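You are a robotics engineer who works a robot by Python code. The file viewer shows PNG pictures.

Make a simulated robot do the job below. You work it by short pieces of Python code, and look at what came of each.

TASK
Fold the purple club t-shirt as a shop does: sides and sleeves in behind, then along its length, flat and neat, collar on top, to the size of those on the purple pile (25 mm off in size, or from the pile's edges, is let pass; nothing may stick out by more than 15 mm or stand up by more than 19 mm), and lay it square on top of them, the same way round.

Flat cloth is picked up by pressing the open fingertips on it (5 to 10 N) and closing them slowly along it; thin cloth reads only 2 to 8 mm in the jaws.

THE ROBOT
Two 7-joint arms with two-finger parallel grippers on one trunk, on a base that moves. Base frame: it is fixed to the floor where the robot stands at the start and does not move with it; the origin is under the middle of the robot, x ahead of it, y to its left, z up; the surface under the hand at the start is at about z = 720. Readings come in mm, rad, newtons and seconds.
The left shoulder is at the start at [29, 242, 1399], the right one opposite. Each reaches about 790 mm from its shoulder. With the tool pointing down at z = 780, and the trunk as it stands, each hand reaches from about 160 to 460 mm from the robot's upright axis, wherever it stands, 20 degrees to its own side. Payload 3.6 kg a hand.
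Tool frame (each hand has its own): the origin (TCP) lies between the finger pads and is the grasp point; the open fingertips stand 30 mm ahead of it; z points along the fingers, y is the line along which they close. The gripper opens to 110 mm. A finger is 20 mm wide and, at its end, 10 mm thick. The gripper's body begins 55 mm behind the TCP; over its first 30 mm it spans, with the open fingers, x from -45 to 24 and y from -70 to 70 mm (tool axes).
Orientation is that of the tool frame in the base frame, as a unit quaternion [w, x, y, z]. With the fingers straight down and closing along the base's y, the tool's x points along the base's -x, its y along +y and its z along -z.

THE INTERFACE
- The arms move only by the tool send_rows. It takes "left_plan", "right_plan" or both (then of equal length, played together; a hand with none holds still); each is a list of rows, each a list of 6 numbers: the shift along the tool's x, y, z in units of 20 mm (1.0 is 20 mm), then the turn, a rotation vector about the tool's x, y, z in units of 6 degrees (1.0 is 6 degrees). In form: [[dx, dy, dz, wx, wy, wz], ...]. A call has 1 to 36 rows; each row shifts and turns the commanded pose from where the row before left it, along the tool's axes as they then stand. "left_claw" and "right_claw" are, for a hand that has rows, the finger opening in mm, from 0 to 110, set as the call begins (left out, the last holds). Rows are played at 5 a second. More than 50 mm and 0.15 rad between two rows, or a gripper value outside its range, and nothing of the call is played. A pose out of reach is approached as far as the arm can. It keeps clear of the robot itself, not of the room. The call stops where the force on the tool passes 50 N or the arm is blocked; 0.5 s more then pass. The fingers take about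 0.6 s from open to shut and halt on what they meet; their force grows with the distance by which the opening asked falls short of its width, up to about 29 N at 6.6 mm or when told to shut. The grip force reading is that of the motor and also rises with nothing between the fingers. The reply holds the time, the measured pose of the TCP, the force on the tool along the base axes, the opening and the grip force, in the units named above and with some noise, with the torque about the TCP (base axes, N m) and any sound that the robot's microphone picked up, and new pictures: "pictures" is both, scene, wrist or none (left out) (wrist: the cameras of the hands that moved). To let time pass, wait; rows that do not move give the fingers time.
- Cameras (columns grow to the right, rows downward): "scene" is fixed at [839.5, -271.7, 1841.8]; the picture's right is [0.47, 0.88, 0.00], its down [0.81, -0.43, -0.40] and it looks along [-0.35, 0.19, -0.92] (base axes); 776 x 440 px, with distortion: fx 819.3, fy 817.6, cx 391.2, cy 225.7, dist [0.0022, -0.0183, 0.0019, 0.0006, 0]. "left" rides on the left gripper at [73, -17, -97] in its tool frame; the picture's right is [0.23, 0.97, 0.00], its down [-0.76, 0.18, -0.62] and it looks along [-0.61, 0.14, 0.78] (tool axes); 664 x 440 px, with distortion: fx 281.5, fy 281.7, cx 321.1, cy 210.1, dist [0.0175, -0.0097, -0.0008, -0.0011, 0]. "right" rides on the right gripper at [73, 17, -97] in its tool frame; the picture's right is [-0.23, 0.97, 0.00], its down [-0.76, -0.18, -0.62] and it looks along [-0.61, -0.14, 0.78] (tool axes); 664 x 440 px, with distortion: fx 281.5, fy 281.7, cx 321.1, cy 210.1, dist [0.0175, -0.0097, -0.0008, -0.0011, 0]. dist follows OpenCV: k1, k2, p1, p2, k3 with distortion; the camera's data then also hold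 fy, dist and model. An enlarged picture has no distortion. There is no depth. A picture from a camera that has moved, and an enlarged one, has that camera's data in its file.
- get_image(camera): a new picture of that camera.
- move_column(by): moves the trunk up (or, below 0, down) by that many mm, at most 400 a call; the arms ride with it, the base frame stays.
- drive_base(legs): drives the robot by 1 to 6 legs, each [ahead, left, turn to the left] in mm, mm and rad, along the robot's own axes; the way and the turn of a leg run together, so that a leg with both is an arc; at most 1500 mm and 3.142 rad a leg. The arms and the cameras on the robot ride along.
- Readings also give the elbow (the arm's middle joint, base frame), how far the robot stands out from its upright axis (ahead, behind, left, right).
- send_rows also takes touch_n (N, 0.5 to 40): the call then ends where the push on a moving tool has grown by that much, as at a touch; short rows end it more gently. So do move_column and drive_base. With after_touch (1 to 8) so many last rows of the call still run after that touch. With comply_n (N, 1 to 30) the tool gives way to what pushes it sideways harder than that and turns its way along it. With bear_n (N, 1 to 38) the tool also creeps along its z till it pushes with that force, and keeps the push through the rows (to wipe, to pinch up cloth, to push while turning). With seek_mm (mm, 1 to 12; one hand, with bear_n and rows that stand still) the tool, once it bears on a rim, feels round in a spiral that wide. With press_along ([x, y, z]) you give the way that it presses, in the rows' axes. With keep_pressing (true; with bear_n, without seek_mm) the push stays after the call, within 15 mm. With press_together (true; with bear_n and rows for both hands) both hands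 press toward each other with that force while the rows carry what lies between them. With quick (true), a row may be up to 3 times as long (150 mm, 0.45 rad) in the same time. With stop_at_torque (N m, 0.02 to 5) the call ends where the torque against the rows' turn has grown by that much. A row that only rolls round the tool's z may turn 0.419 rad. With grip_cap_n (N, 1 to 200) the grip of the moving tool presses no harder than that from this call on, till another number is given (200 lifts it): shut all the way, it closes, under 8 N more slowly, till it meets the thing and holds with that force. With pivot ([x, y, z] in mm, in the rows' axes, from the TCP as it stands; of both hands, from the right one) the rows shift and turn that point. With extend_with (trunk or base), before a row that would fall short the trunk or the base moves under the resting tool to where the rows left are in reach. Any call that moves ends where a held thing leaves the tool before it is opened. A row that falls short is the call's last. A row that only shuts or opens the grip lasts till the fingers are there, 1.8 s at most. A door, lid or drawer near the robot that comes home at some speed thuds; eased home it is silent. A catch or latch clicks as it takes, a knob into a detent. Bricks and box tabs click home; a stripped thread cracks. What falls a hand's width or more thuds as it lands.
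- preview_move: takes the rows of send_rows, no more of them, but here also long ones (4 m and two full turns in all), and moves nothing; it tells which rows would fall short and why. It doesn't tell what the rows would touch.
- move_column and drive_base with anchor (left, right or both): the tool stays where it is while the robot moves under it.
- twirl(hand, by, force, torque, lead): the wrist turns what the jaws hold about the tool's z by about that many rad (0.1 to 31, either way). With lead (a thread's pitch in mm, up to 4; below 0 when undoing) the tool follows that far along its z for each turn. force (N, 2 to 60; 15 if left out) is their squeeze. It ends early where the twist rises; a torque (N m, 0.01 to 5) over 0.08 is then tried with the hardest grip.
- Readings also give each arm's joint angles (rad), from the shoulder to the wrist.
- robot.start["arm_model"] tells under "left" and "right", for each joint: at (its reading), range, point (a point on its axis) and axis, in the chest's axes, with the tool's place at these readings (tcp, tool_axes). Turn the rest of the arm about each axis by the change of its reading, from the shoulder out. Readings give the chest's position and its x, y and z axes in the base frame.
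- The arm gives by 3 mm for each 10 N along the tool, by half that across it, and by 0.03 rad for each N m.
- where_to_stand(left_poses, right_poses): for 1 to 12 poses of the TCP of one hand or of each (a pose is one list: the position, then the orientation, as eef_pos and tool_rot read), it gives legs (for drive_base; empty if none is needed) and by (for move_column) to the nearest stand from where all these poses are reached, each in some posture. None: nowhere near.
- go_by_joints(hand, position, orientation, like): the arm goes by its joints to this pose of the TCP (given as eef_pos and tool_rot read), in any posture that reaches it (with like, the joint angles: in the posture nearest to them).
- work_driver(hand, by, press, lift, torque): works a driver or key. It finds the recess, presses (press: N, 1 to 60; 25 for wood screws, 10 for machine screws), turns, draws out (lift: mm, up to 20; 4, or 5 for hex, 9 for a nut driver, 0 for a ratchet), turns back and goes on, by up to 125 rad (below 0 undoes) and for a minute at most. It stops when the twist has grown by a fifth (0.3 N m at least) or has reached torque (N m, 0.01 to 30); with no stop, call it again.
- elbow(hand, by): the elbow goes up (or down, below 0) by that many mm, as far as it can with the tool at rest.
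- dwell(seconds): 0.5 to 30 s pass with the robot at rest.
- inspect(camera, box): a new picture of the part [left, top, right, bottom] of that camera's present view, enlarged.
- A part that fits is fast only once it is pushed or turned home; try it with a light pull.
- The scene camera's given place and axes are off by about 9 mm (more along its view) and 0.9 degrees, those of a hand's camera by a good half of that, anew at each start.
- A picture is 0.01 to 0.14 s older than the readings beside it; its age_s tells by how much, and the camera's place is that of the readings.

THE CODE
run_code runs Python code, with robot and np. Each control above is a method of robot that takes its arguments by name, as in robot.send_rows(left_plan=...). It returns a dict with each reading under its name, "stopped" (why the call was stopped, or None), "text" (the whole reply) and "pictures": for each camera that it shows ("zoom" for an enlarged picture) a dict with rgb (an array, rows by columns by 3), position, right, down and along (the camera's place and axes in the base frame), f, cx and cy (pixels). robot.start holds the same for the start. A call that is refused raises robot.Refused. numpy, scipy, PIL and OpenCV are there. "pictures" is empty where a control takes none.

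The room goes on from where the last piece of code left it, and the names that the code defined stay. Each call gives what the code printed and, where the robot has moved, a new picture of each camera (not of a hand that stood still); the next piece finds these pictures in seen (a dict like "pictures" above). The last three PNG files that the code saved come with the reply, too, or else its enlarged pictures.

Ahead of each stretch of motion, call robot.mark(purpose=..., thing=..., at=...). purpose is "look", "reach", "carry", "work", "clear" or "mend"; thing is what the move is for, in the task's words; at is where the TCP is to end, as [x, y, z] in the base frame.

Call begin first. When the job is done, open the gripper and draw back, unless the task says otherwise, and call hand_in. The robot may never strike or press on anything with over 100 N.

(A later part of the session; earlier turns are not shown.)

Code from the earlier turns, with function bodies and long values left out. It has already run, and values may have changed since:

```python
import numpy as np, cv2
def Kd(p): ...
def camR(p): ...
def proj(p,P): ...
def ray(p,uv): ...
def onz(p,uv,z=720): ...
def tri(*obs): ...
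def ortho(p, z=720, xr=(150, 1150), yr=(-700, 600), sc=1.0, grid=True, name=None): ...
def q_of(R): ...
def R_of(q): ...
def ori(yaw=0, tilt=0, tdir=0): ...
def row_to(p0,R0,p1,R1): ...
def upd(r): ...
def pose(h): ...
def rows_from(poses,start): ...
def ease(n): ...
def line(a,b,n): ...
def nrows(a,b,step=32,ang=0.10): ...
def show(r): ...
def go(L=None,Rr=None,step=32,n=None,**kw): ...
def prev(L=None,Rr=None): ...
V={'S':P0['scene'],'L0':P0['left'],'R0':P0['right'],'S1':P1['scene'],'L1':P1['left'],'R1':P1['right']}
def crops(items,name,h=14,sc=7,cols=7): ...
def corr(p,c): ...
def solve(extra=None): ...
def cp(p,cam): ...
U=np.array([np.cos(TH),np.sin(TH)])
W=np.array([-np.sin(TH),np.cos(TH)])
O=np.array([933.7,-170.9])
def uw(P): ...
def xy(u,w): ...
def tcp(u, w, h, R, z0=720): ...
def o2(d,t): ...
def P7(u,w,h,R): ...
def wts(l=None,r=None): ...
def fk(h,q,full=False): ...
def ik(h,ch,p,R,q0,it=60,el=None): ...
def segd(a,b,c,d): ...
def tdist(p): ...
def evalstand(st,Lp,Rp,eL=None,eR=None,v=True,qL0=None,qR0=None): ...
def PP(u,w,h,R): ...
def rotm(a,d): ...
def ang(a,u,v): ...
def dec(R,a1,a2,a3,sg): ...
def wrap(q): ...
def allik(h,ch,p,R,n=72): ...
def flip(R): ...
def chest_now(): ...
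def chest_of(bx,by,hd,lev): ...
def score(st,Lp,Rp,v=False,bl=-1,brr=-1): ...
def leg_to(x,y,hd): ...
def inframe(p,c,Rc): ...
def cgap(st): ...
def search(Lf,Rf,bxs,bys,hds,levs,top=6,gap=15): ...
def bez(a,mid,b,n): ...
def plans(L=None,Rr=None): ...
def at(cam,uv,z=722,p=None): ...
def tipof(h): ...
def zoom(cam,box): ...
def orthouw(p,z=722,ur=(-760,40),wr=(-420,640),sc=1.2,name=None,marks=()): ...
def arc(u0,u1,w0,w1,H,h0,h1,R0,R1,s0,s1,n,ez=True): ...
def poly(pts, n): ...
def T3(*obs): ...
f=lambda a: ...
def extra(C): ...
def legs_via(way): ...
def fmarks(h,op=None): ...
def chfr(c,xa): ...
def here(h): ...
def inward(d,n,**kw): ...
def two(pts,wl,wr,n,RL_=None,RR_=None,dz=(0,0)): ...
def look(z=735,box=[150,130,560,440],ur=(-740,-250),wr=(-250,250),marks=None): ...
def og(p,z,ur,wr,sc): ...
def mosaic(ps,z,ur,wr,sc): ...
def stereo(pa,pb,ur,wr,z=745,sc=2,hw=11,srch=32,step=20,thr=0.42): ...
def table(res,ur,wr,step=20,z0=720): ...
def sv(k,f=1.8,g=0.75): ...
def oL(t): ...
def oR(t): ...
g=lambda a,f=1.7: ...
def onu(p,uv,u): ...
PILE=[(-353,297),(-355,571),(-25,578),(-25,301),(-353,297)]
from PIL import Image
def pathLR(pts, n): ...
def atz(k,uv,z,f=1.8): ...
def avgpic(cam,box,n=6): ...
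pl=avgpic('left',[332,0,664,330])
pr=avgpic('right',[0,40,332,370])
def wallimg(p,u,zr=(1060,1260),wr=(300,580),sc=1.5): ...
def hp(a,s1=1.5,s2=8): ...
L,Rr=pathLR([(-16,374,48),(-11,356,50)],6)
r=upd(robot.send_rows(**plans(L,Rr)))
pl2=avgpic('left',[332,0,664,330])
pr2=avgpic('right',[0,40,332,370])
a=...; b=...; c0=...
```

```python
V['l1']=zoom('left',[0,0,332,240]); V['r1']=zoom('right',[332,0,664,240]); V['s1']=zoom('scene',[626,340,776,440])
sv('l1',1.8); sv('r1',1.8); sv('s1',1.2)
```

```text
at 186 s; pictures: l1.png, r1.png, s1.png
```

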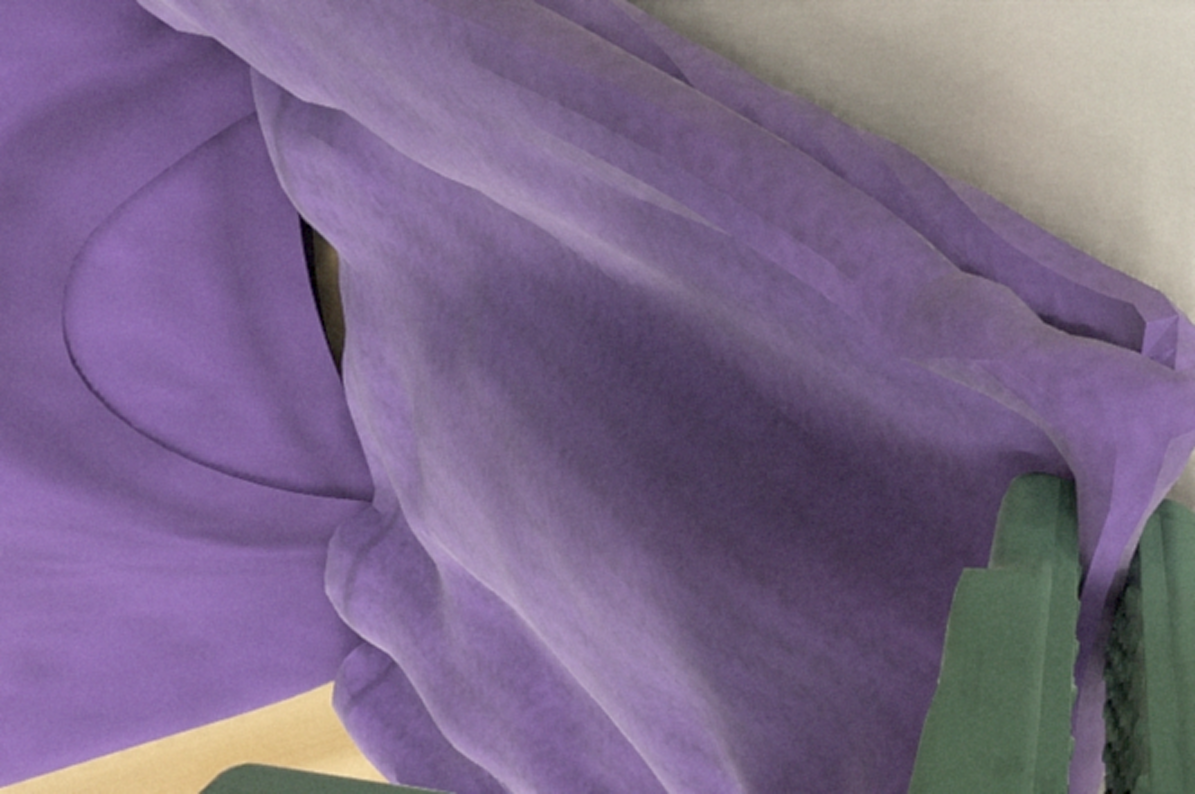

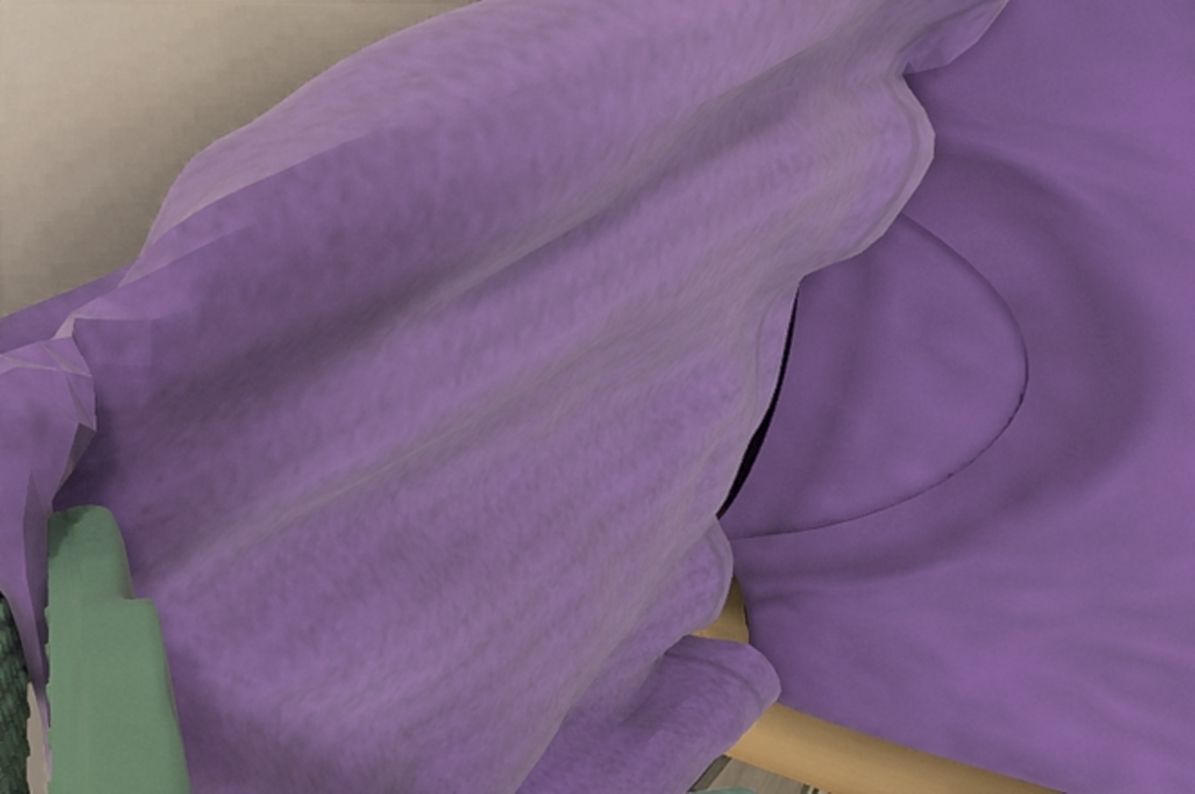

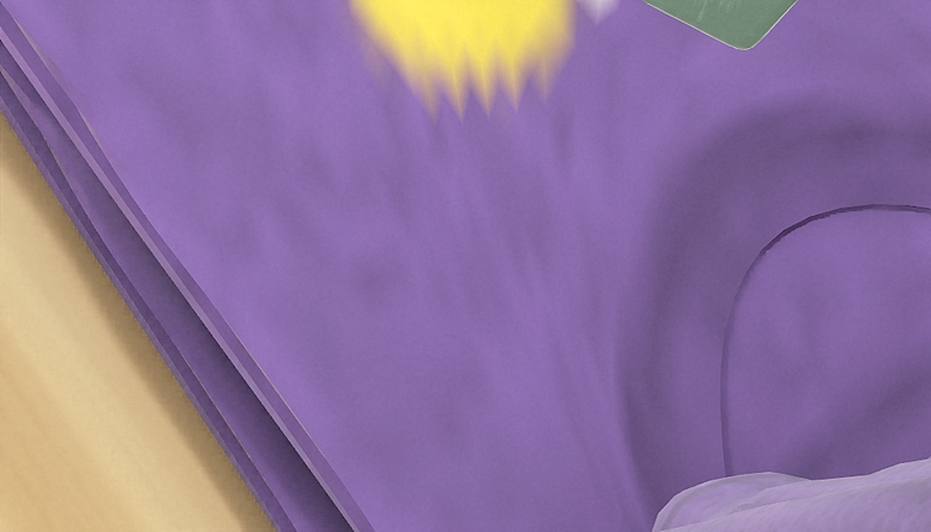

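```python
for z in (760,775):
    print('z',z)
    print('L hem',[atz('l1',p,z)[0].tolist() for p in [(140,0),(160,25),(215,38),(252,70),(290,200),(340,260),(345,390),(372,500),(326,570),(355,635),(333,695)]])
    print('R hem',[atz('r1',p,z)[0].tolist() for p in [(1005,3),(950,63),(905,72),(935,140),(880,235),(800,280),(720,515),(732,570),(695,632),(780,690)]])
print('pile far edge L',[atz('l1',p,749)[0].tolist() for p in [(300,220),(320,320),(372,500),(330,682)]])
print('pile far edge R',[atz('r1',p,749)[0].tolist() for p in [(797,285),(775,420),(722,520),(735,575),(748,640),(780,705),(1060,790)]])
print(T3((V['l1'],np.array((326,570))/1.8),(V['r1'],np.array((935,140))/1.8)))
print(T3((V['l1'],np.array((280,180))/1.8),(V['r1'],np.array((732,570))/1.8)))
```

```text
z 760
L hem [[-32.1, 532.4], [-29.6, 527.1], [-18.4, 525.3], [-12.0, 518.1], [-11.4, 483.1], [-2.3, 464.6], [-10.5, 420.5], [-11.4, 376.5], [-31.8, 351.2], [-29.3, 318.7], [-42.6, 292.9]]
R hem [[-38.8, 322.4], [-31.2, 335.3], [-21.6, 336.6], [-33.3, 354.7], [-27.2, 381.0], [-9.5, 395.6], [-3.5, 487.0], [-12.3, 510.3], [-5.0, 544.7], [-40.1, 561.5]]
z 775
L hem [[-35.3, 535.3], [-32.9, 530.2], [-22.2, 528.4], [-16.0, 521.5], [-15.4, 487.8], [-6.7, 470.0], [-14.6, 427.6], [-15.4, 385.3], [-35.0, 361.0], [-32.6, 329.8], [-45.4, 305.0]]
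R hem [[-41.6, 319.8], [-34.3, 332.3], [-25.1, 333.5], [-36.4, 350.9], [-30.5, 376.2], [-13.5, 390.2], [-7.7, 478.2], [-16.2, 500.6], [-9.2, 533.7], [-43.0, 549.8]]
pile far edge L [[-7.2, 473.5], [-9.2, 440.9], [-8.4, 370.0], [-40.0, 291.0]]
pile far edge R [[-6.1, 401.2], [-10.3, 450.3], [-1.5, 495.6], [-11.0, 519.5], [-21.8, 549.4], [-39.8, 577.9], [-127.6, 577.0]]
(array([-33.4, 353.8, 763.9]), [[-1.2, 0.2], [-1.9, 0.2]])
(array([-18.4, 495.6, 782.6]), [[0.5, 0.0], [0.3, 0.1]])
at 186 s; pictures: none, as the robot has not moved
```

```python
L,Rr=pathLR([(5,354,51),(10,346,52),(10,332,52)],8)
print(robot.preview_move(**plans(L,Rr))['text'])
r=upd(robot.send_rows(**plans(L,Rr),touch_n=3.5)); show(r); print(tipof('left'),tipof('right'))
V['l1']=zoom('left',[0,0,332,240]); V['r1']=zoom('right',[332,0,664,240])
sv('l1',1.8); sv('r1',1.8)
```

```text
every row is in reach
t 188.2 stopped: None
left [ 897.8  366.  1075.1] z [ 0.79  0.04 -0.62] y [0.61 0.03 0.79] F [-0.3, -0.1, -0.3] open 6.6 grip 23.0 elbow [511.0, 523.1, 1159.0] q [1.564, 0.164, -1.265, 0.963, 0.981, -1.255, -0.347]
right [ 912.3  159.7 1076.5] z [ 0.79  0.03 -0.62] y [-0.62 -0.03 -0.79] F [-1.8, 0.1, 0.0] open 6.2 grip 23.6 elbow [540.1, -29.1, 1165.1] q [1.587, 0.236, -1.312, 0.995, 1.026, -1.234, -0.349]
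base [145.3, 238.0, 0.057] chest [196.8, 239.7, 1197.9] [0.9889, 0.0545, -0.1383] travel [-311.0, 452.0] out [790.0, 320.0, 340.0, 360.0]
["left joints allow a turn about the tool's z of: [2.793, -4.014]", "right joints allow a turn about the tool's z of: [4.189, -2.793]"]
[  10.7  538.  1052.7] [  16.3  331.2 1054. ]
at 189 s; pictures: scene, right, left, l1.png, r1.png
```

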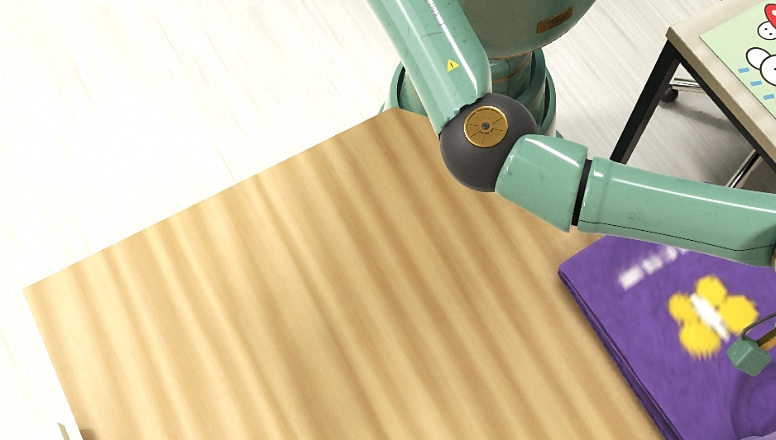

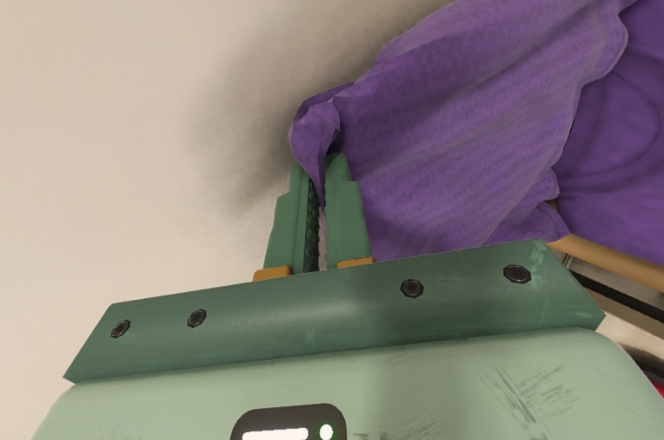

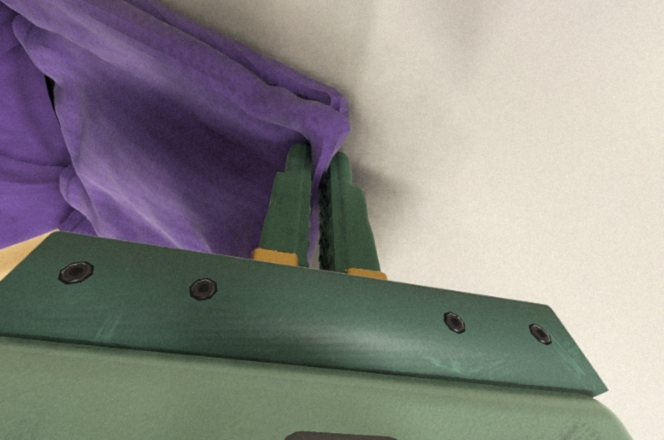

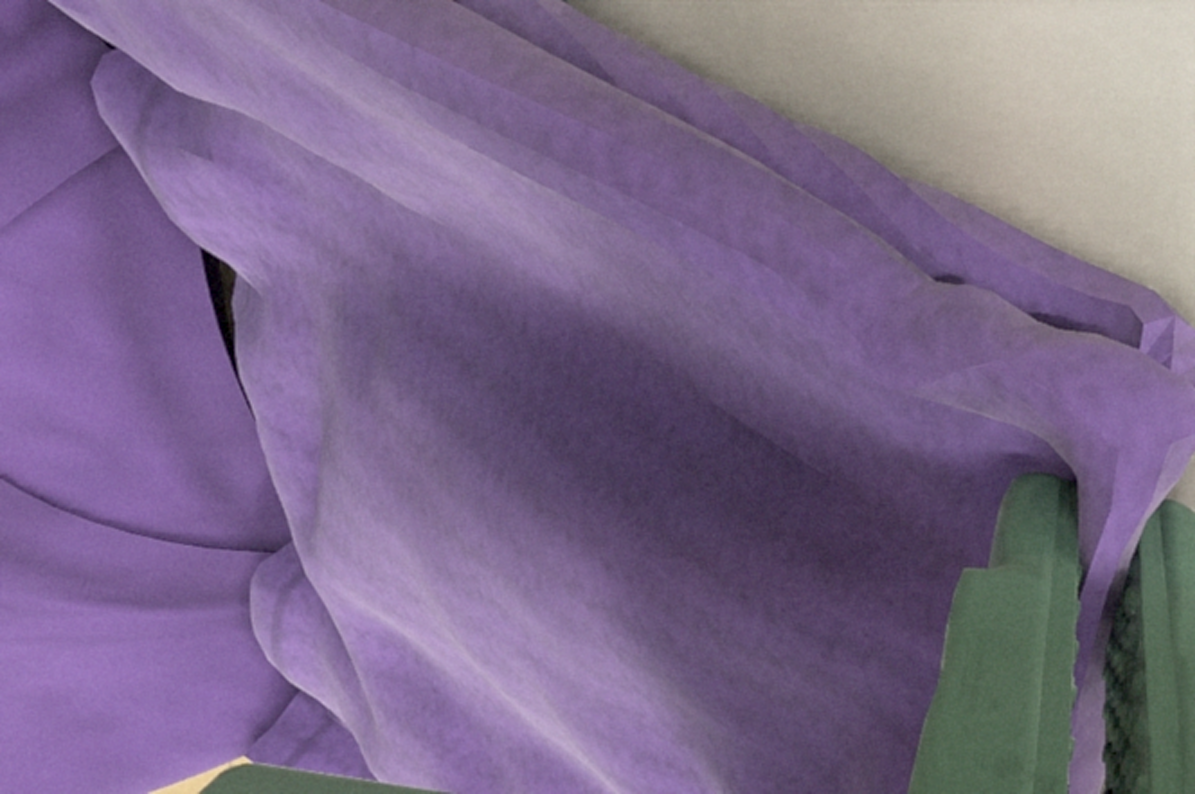

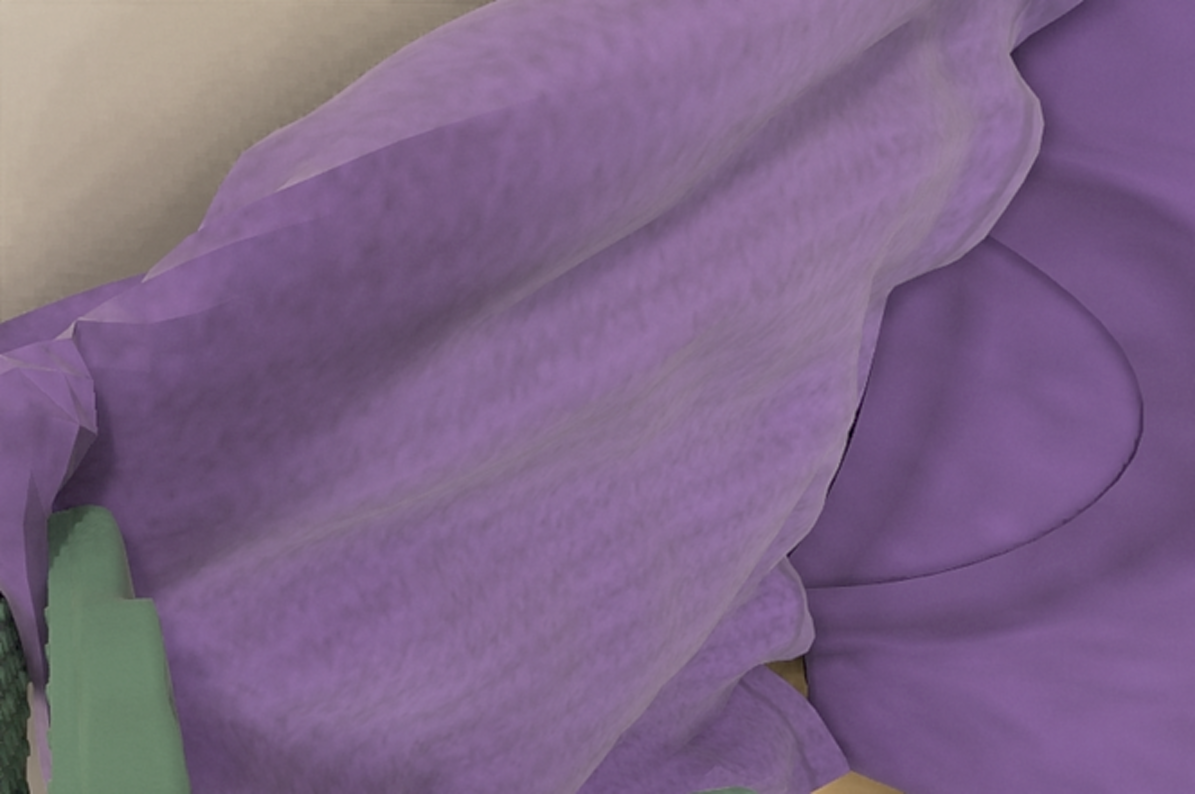

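```python
L,Rr=pathLR([(-45,322,52),(-100,288,52),(-160,232,53)],14)
print(robot.preview_move(**plans(L,Rr))['text'])
r=upd(robot.send_rows(**plans(L,Rr))); show(r); print(tipof('left'),tipof('right'))
V['l1']=zoom('left',[0,0,400,265]); V['r1']=zoom('right',[264,0,664,265]);V['s1']=zoom('scene',[526,240,776,440])
sv('l1',1.6); sv('r1',1.6); sv('s1',1.4)
```

```text
every row is in reach
t 191.8 stopped: None
left [726.8 359.3 973.5] z [ 0.8   0.03 -0.61] y [0.61 0.02 0.8 ] F [0.1, 0.1, -0.3] open 6.6 grip 24.0 elbow [457.8, 617.9, 1074.0] q [1.257, 0.49, -1.365, 1.852, 0.806, -1.677, 0.26]
right [742.9 154.2 976. ] z [ 0.8   0.04 -0.6 ] y [-0.6  -0.03 -0.8 ] F [-0.6, 0.0, -0.1] open 6.2 grip 22.6 elbow [498.0, -127.1, 1094.1] q [1.326, 0.559, -1.438, 1.869, 0.822, -1.628, 0.304]
base [145.3, 238.0, 0.057] chest [196.9, 239.6, 1197.2] [0.9888, 0.0545, -0.1388] travel [-311.0, 452.0] out [620.0, 320.0, 430.0, 440.0]
["left joints allow a turn about the tool's z of: [4.014, -3.665]", "right joints allow a turn about the tool's z of: [3.84, -4.014]"]
[-160.2  538.4  951.3] [-152.7  333.   954. ]
at 192 s; pictures: scene, right, left, l1.png, r1.png, s1.png
```

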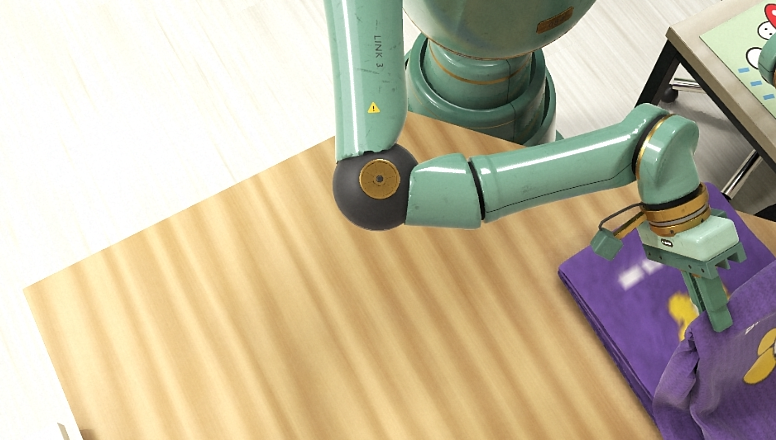

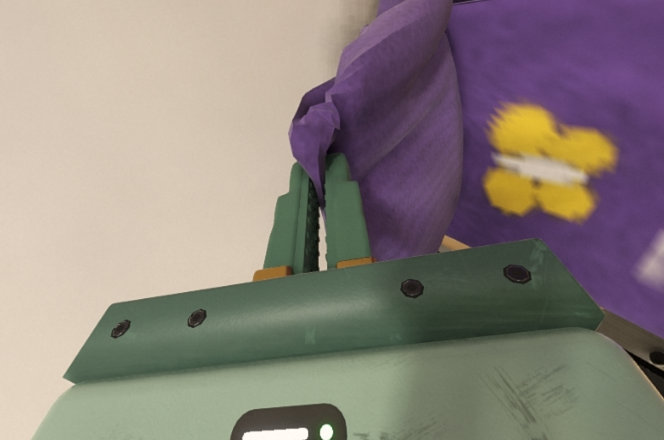

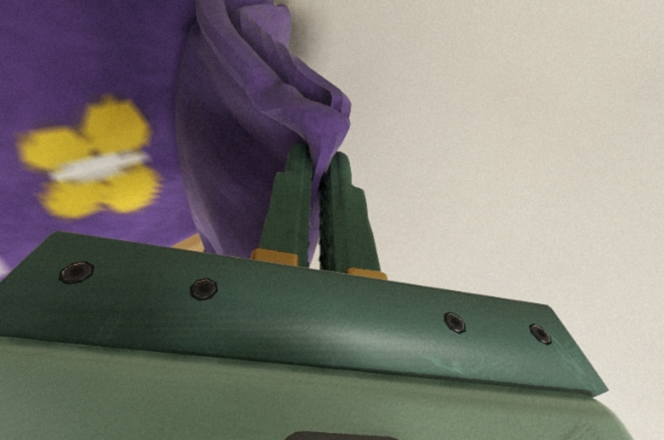

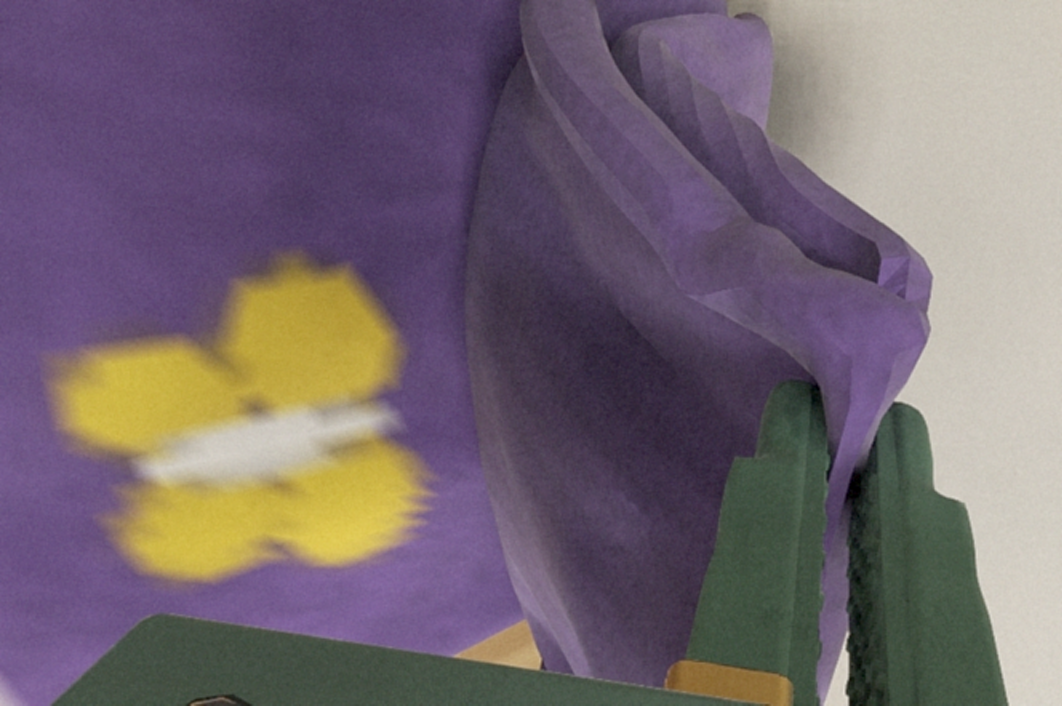

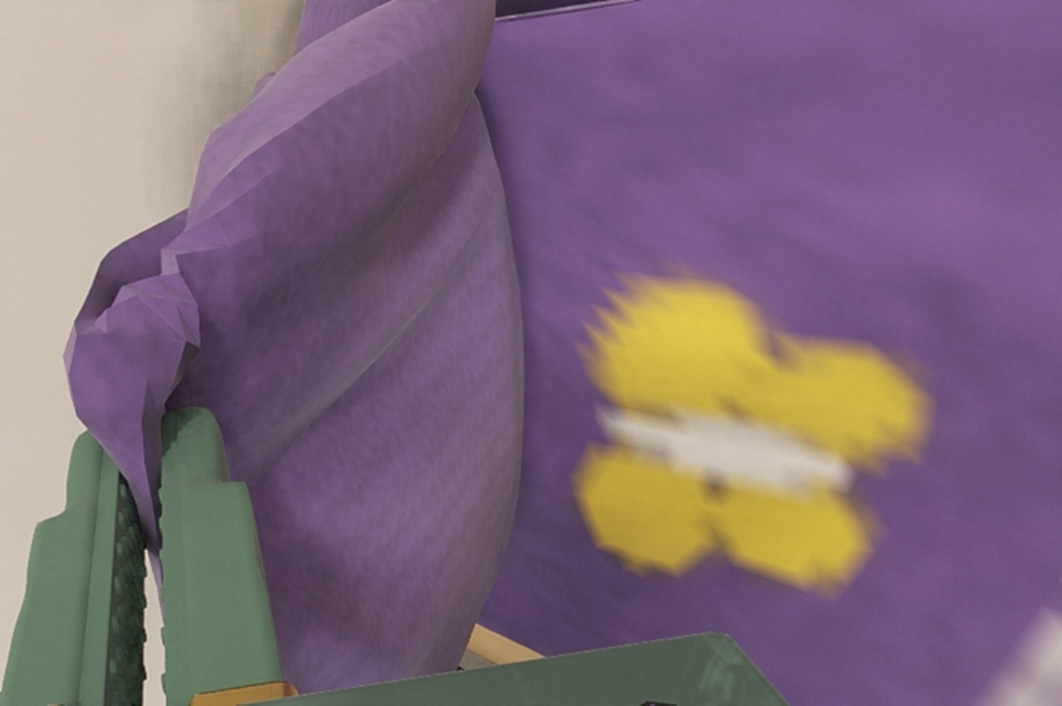

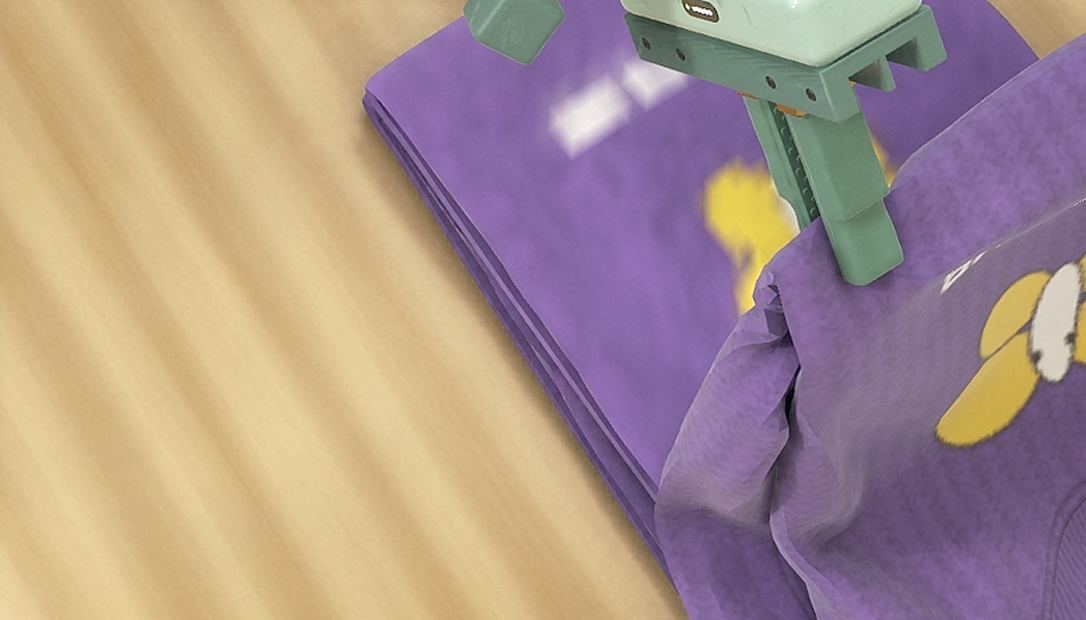

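```python
for z in (760,775):
    print(z,'L',[atz('l1',p,z,1.6)[0].tolist() for p in [(770,22),(740,14),(650,22),(615,50),(600,2),(522,2),(772,100)]])
    print(z,'S',[atz('s1',p,z,1.4)[0].tolist() for p in [(688,619),(660,550),(815,619),(780,550)]])
    print(z,'R',[atz('r1',p,z,1.6)[0].tolist() for p in [(303,2),(298,52),(270,75),(495,2)]])
print('pile L far', atz('l1',(728,5),749,1.6),'pile right edge R',atz('r1',(500,20),749,1.6),atz('r1',(630,3),749,1.6),'pile left edge R',atz('r1',(475,625),749,1.6),atz('r1',(545,656),749,1.6))
print('pile right edge S',atz('s1',(368,85),749,1.4),atz('s1',(657,490),749,1.4))
```

```text
760 L [[31.9, 574.7], [13.0, 575.7], [-34.3, 568.6], [-49.9, 558.6], [-57.1, 572.3], [-87.5, 569.1], [40.8, 545.3]]
760 S [[-83.1, 272.4], [-111.6, 279.6], [-57.0, 317.8], [-86.7, 323.0]]
760 R [[-10.8, 279.8], [-5.8, 296.0], [11.8, 303.0], [-93.0, 289.5]]
775 L [[14.5, 576.6], [-3.4, 577.5], [-47.8, 570.9], [-62.6, 561.5], [-69.3, 574.4], [-98.0, 571.3], [22.9, 548.9]]
775 S [[-83.3, 267.2], [-111.4, 274.2], [-57.6, 312.0], [-86.9, 317.1]]
775 R [[-25.5, 278.5], [-20.7, 293.7], [-4.1, 300.3], [-102.9, 287.6]]
pile L far [[ 17.1 576.7]] pile right edge R [[-87.8 296.1]] [[-129.4  296.3]] pile left edge R [[-89.9 580.5]] [[-130.5  577.4]]
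pile right edge S [[-347.5  296. ]] [[-132.8  297.8]]
at 192 s; pictures: none, as the robot has not moved
```

```python
L,Rr=pathLR([(-245,150,56),(-300,88,59),(-324,50,60)],14)
print(robot.preview_move(**plans(L,Rr))['text'])
r=upd(robot.send_rows(**plans(L,Rr))); show(r); print(tipof('left'),tipof('right'))
V['s1']=zoom('scene',[476,140,776,440]); sv('s1',1.6)
orthouw(V['s1'],z=770,ur=(-420,20),wr=(230,620),sc=2,name='o.png',marks=[PILE]);
```

```text
every row is in reach
t 195.3 stopped: None
left [561.9 351.2 788.6] z [ 0.87  0.04 -0.5 ] y [0.5  0.02 0.87] F [1.1, 0.2, 0.6] open 6.7 grip 24.2 elbow [366.1, 618.9, 966.1] q [0.792, 0.513, -1.707, 1.918, 0.082, -1.766, 0.724]
right [576.7 146.8 790.7] z [ 0.86  0.03 -0.5 ] y [-0.5  -0.02 -0.87] F [0.0, 0.0, 0.7] open 6.2 grip 23.9 elbow [412.9, -134.1, 979.8] q [0.845, 0.565, -1.752, 1.95, 0.117, -1.772, 0.773]
base [145.3, 238.0, 0.057] chest [196.5, 239.6, 1197.9] [0.9889, 0.0545, -0.138] travel [-311.0, 452.0] out [460.0, 320.0, 430.0, 450.0]
["left joints allow a turn about the tool's z of: [4.538, -3.665]", "right joints allow a turn about the tool's z of: [3.665, -4.538]"]
[-323.1  537.6  769.4] [-317.1  332.6  771.3]
at 196 s; pictures: scene, right, left, s1.png, o.png
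```

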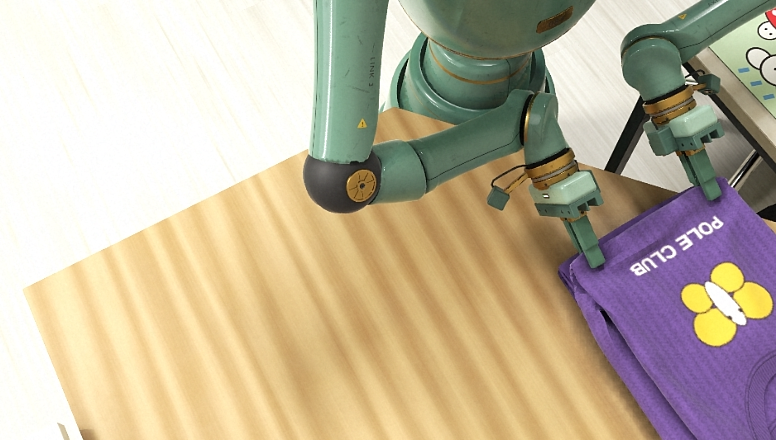

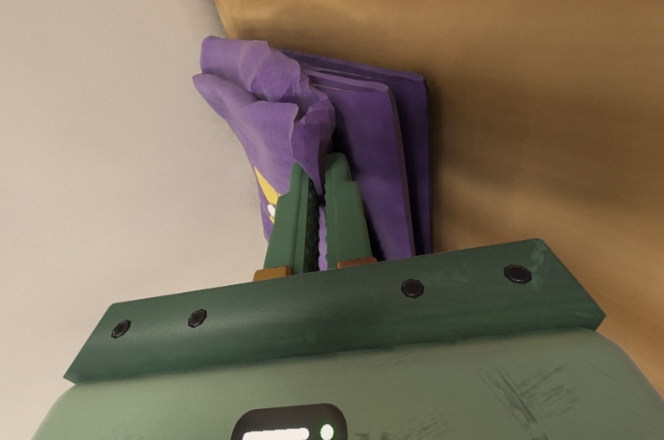

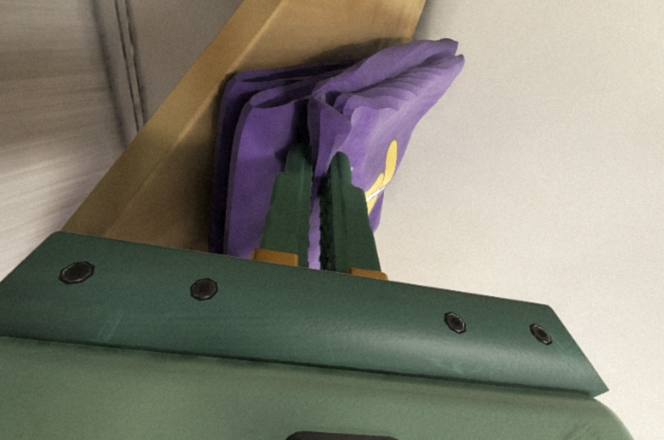

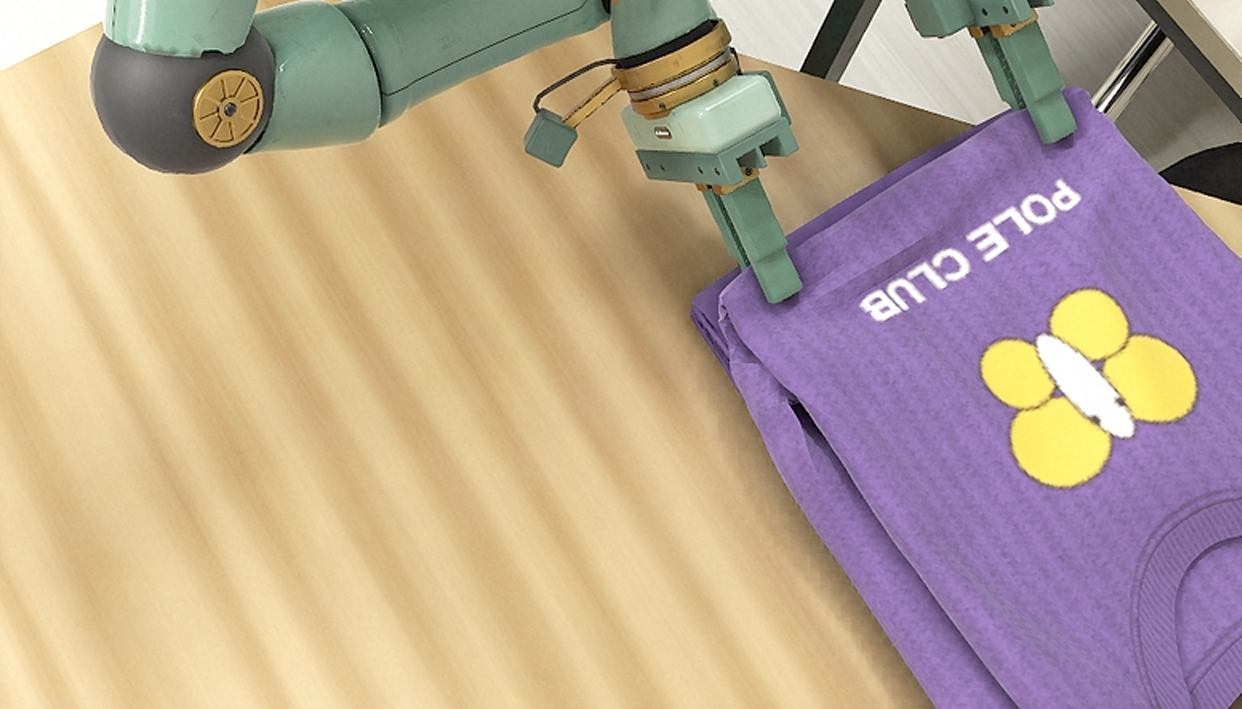

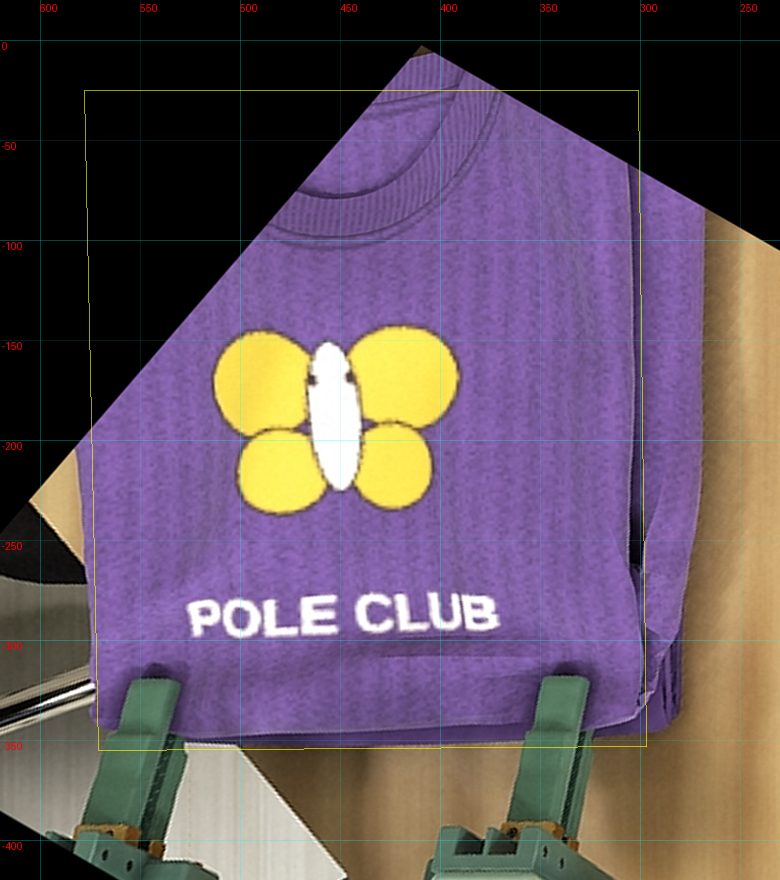

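```python
V['l1']=zoom('left',[200,20,480,206]); V['r1']=zoom('right',[170,20,450,206]);V['s1']=zoom('scene',[526,240,776,440])
sv('l1',1.9); sv('r1',1.9); sv('s1',1.6)
for k in ['l1','r1']: print(k,uw(V[k]['position']),V[k]['position'][2])
```

```text
l1 [-438.71020038  605.06986524] 822.2301532086336
r1 [-436.92165077  256.19871682] 826.0719867150453
at 196 s; pictures: l1.png, r1.png, s1.png
```

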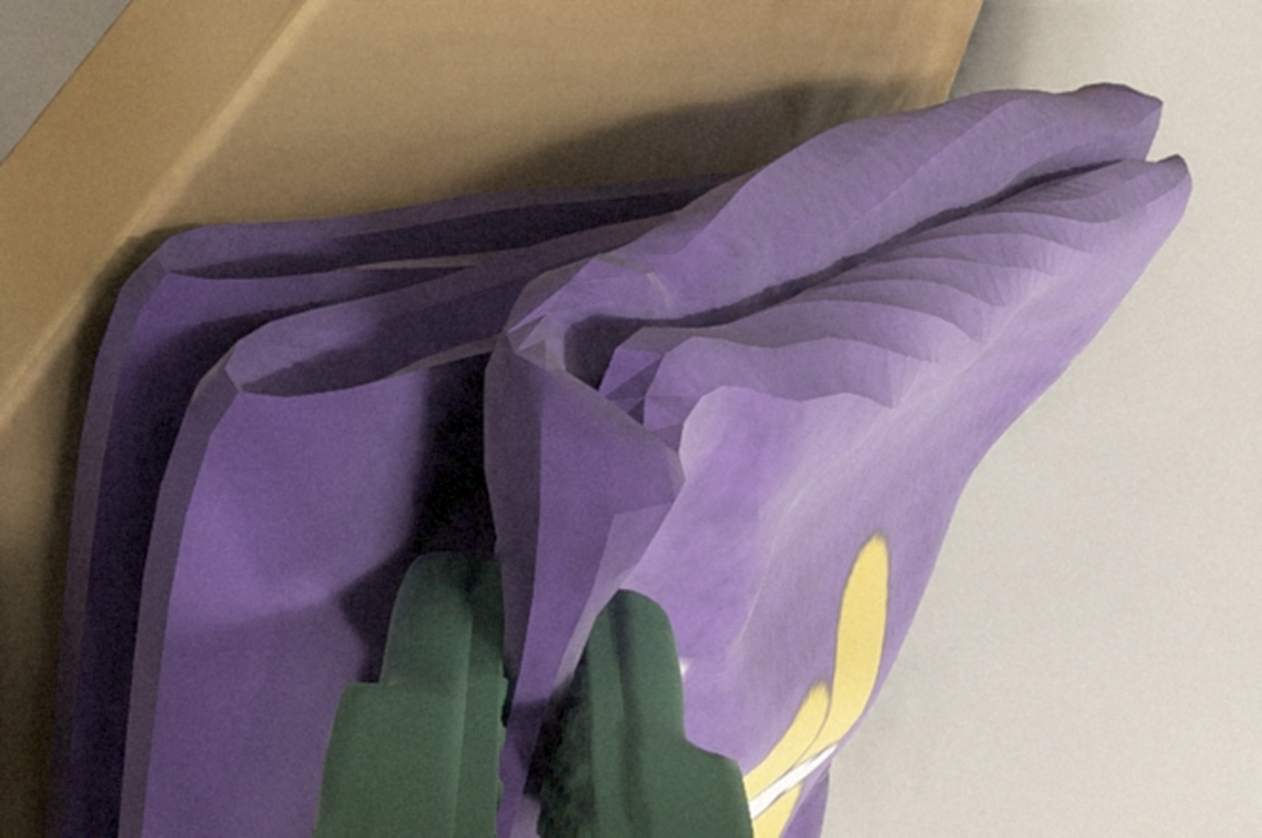

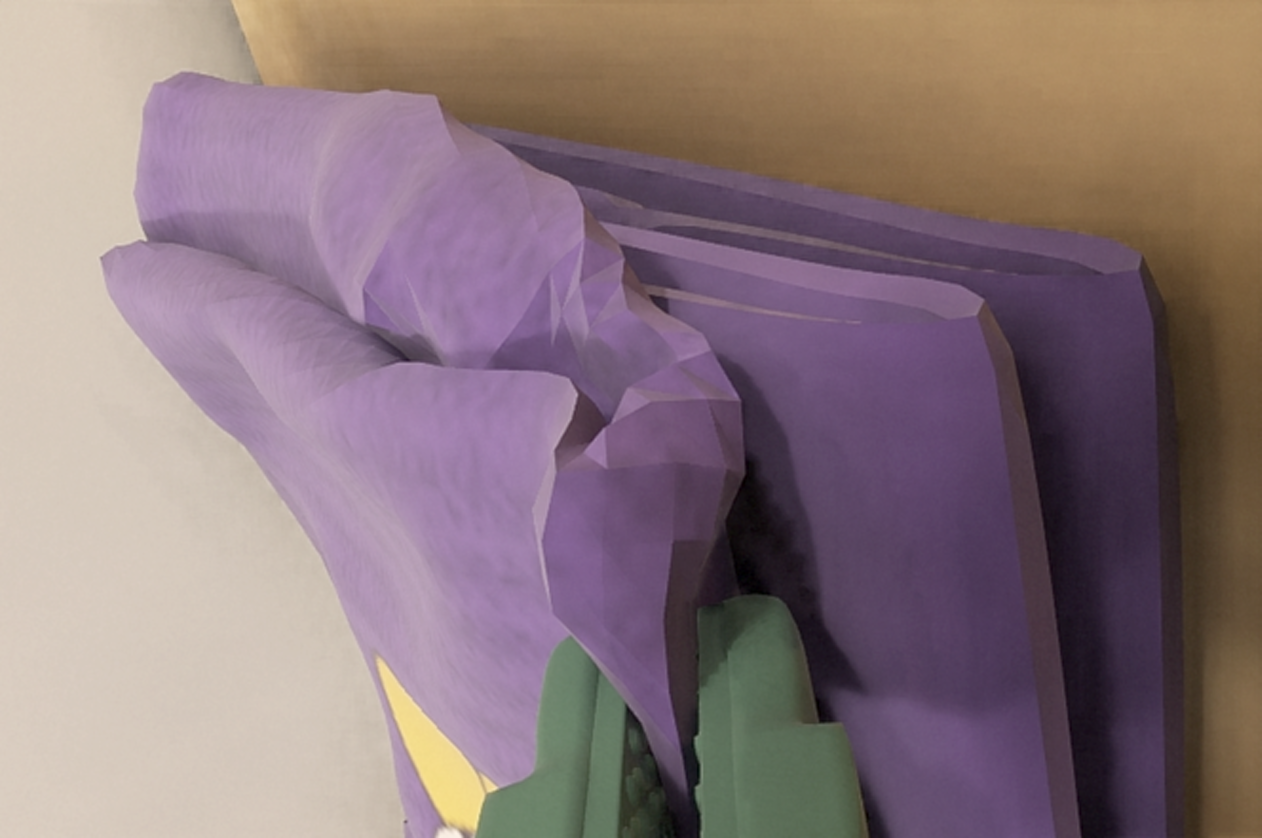

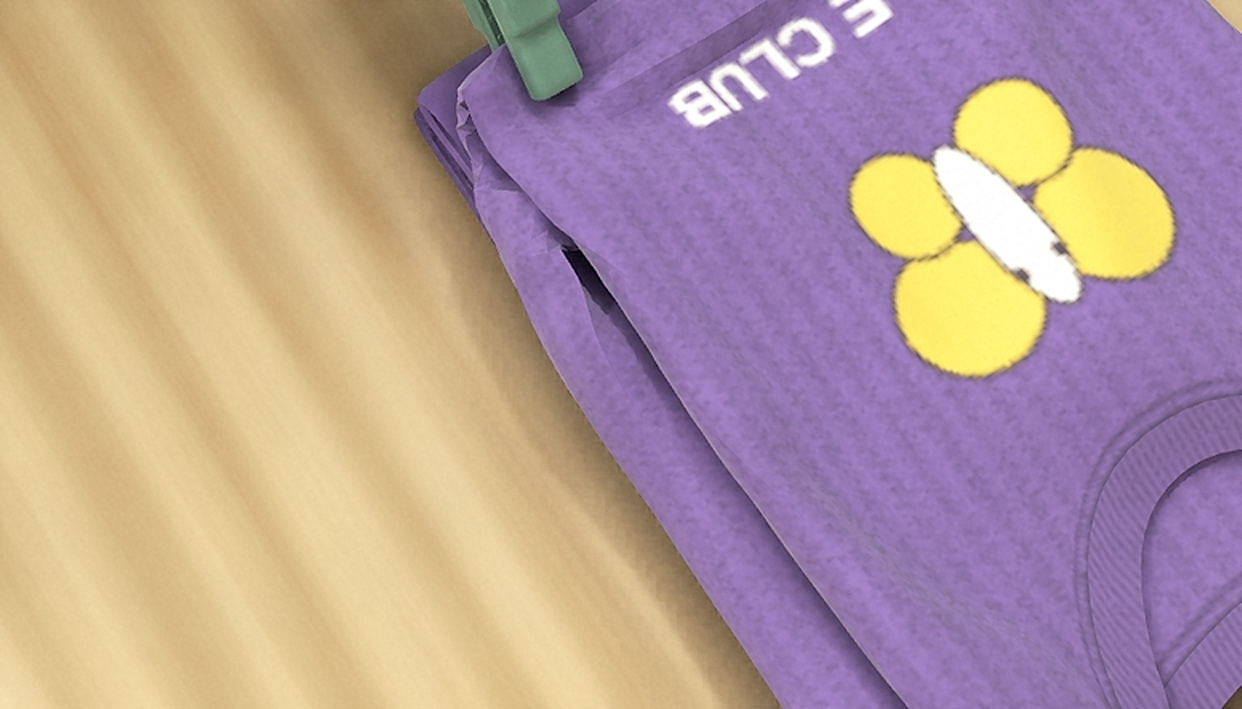

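```python
for z in (745,755,765,775,785):
    print(z,'R hem',[atz('r1',p,z,1.9)[0].tolist() for p in [(150,90),(185,72),(260,85),(390,92),(435,95),(580,190)]])
    print(z,'  S hem',[atz('s1',p,z,1.6)[0].tolist() for p in [(778,706),(650,510),(560,375),(500,255),(475,200)]])
for z in (765,775,785,795):
    print(z,'R col',[atz('r1',p,z,1.9)[0].tolist() for p in [(103,258),(140,241),(280,280),(400,360),(570,378)]])
    print(z,'  S col',[atz('s1',p,z,1.6)[0].tolist() for p in [(905,706),(750,505),(660,365),(580,248),(480,135)]])
for z in (745,755,765,775,785):
    print(z,'L hem',[atz('l1',p,z,1.9)[0].tolist() for p in [(1160,100),(1110,84),(990,90),(840,125),(760,170),(600,255)]])
for z in (765,775,785,795):
    print(z,'L col',[atz('l1',p,z,1.9)[0].tolist() for p in [(1185,158),(1100,168),(950,215),(790,298),(640,330)]])
print('pile R',[atz('r1',p,z,1.9)[0].tolist() for p,z in [((1140,255),728),((480,125),728),((980,295),745),((610,228),745)]])
print('pile L',[atz('l1',p,z,1.9)[0].tolist() for p,z in [((170,238),728),((740,172),728),((235,345),745),((690,210),745)]])
```

```text
745 R hem [[47.2, 275.6], [-16.8, 271.6], [-94.0, 275.2], [-184.7, 277.0], [-207.0, 277.5], [-254.1, 289.5]]
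745   S hem [[-84.8, 275.3], [-167.1, 277.8], [-226.9, 279.0], [-278.1, 286.8], [-301.7, 291.4]]
755 R hem [[-12.5, 273.2], [-68.6, 269.7], [-136.3, 272.9], [-215.8, 274.4], [-235.4, 274.8], [-276.6, 285.4]]
755   S hem [[-84.9, 271.8], [-166.5, 274.3], [-225.7, 275.5], [-276.5, 283.3], [-299.8, 287.8]]
765 R hem [[-72.2, 270.8], [-120.4, 267.8], [-178.6, 270.5], [-246.9, 271.8], [-263.7, 272.2], [-299.2, 281.3]]
765   S hem [[-85.0, 268.4], [-165.8, 270.8], [-224.5, 272.0], [-274.8, 279.7], [-298.0, 284.2]]
775 R hem [[-132.0, 268.4], [-172.2, 265.9], [-220.9, 268.2], [-278.0, 269.3], [-292.1, 269.6], [-321.7, 277.1]]
775   S hem [[-85.2, 264.9], [-165.2, 267.3], [-223.4, 268.5], [-273.2, 276.1], [-296.1, 280.6]]
785 R hem [[-191.7, 266.0], [-224.1, 264.0], [-263.2, 265.8], [-309.1, 266.7], [-320.4, 267.0], [-344.3, 273.0]]
785   S hem [[-85.3, 261.5], [-164.6, 263.9], [-222.2, 265.0], [-271.5, 272.6], [-294.3, 277.0]]
765 R col [[206.8, 333.5], [64.8, 315.3], [-131.8, 307.7], [-204.9, 313.8], [-281.7, 304.3]]
765   S col [[-62.3, 308.0], [-148.9, 304.0], [-208.9, 307.0], [-261.8, 308.0], [-319.1, 301.2]]
775 R col [[101.4, 320.8], [-17.4, 305.6], [-181.7, 299.3], [-242.9, 304.4], [-307.1, 296.4]]
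775   S col [[-62.7, 304.2], [-148.5, 300.2], [-207.8, 303.2], [-260.3, 304.1], [-317.1, 297.5]]
785 R col [[-4.0, 308.2], [-99.5, 295.9], [-231.7, 290.8], [-280.9, 295.0], [-332.5, 288.5]]
785   S col [[-63.0, 300.3], [-148.0, 296.4], [-206.8, 299.3], [-258.7, 300.3], [-315.0, 293.7]]
795 R col [[-109.4, 295.5], [-181.7, 286.3], [-281.7, 282.4], [-318.9, 285.5], [-357.9, 280.7]]
795   S col [[-63.4, 296.5], [-147.5, 292.6], [-205.8, 295.5], [-257.2, 296.5], [-313.0, 290.0]]
745 L hem [[422.1, 578.2], [192.9, 585.2], [-37.1, 583.2], [-164.3, 577.2], [-203.0, 571.0], [-260.6, 562.5]]
755 L hem [[310.7, 581.7], [111.1, 587.8], [-89.1, 586.0], [-199.9, 580.8], [-233.5, 575.4], [-283.7, 568.0]]
765 L hem [[199.2, 585.2], [29.3, 590.4], [-141.1, 588.8], [-235.4, 584.4], [-264.0, 579.8], [-306.7, 573.5]]
775 L hem [[87.7, 588.7], [-52.4, 592.9], [-193.1, 591.7], [-270.9, 588.0], [-294.5, 584.2], [-329.8, 579.0]]
785 L hem [[-23.7, 592.1], [-134.2, 595.5], [-245.1, 594.5], [-306.4, 591.7], [-325.1, 588.6], [-352.8, 584.5]]
765 L col [[514.8, 552.1], [102.4, 564.3], [-130.4, 565.1], [-230.3, 559.8], [-289.5, 563.3]]
775 L col [[348.2, 561.4], [7.8, 571.4], [-184.3, 572.1], [-266.7, 567.7], [-315.6, 570.6]]
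785 L col [[181.6, 570.6], [-86.7, 578.5], [-238.2, 579.0], [-303.1, 575.6], [-341.7, 577.9]]
795 L col [[14.9, 579.9], [-181.3, 585.7], [-292.0, 586.0], [-339.5, 583.6], [-367.7, 585.2]]
pile R [[-341.0, 296.0], [-178.2, 287.0], [-337.8, 294.4], [-260.8, 294.0]]
pile L [[-329.4, 565.0], [-163.0, 563.7], [-339.3, 561.7], [-230.6, 566.4]]
at 196 s; pictures: none, as the robot has not moved
```

```python
import os,glob
fs=sorted(glob.glob('*.png'),key=os.path.getmtime); print(os.getcwd(),len(fs)); print(fs)
print(list(V.keys()))
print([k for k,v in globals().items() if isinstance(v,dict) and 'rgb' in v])
```

```text
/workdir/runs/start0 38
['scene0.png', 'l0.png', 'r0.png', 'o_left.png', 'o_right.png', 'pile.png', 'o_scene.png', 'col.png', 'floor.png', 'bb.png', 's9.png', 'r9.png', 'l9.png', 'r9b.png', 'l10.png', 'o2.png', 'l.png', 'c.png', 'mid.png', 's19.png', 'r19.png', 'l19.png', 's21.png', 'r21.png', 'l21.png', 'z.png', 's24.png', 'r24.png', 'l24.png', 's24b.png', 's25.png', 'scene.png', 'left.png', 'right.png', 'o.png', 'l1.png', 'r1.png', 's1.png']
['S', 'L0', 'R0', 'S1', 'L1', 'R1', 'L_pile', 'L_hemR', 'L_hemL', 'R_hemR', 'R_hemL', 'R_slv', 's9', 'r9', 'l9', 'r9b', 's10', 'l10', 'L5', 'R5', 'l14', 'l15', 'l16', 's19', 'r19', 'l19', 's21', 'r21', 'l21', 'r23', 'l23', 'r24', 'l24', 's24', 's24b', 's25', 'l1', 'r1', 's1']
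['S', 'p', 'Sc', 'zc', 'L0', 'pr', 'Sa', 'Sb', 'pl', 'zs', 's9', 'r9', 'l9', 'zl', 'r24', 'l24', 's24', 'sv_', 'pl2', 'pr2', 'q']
at 196 s; pictures: none, as the robot has not moved
```

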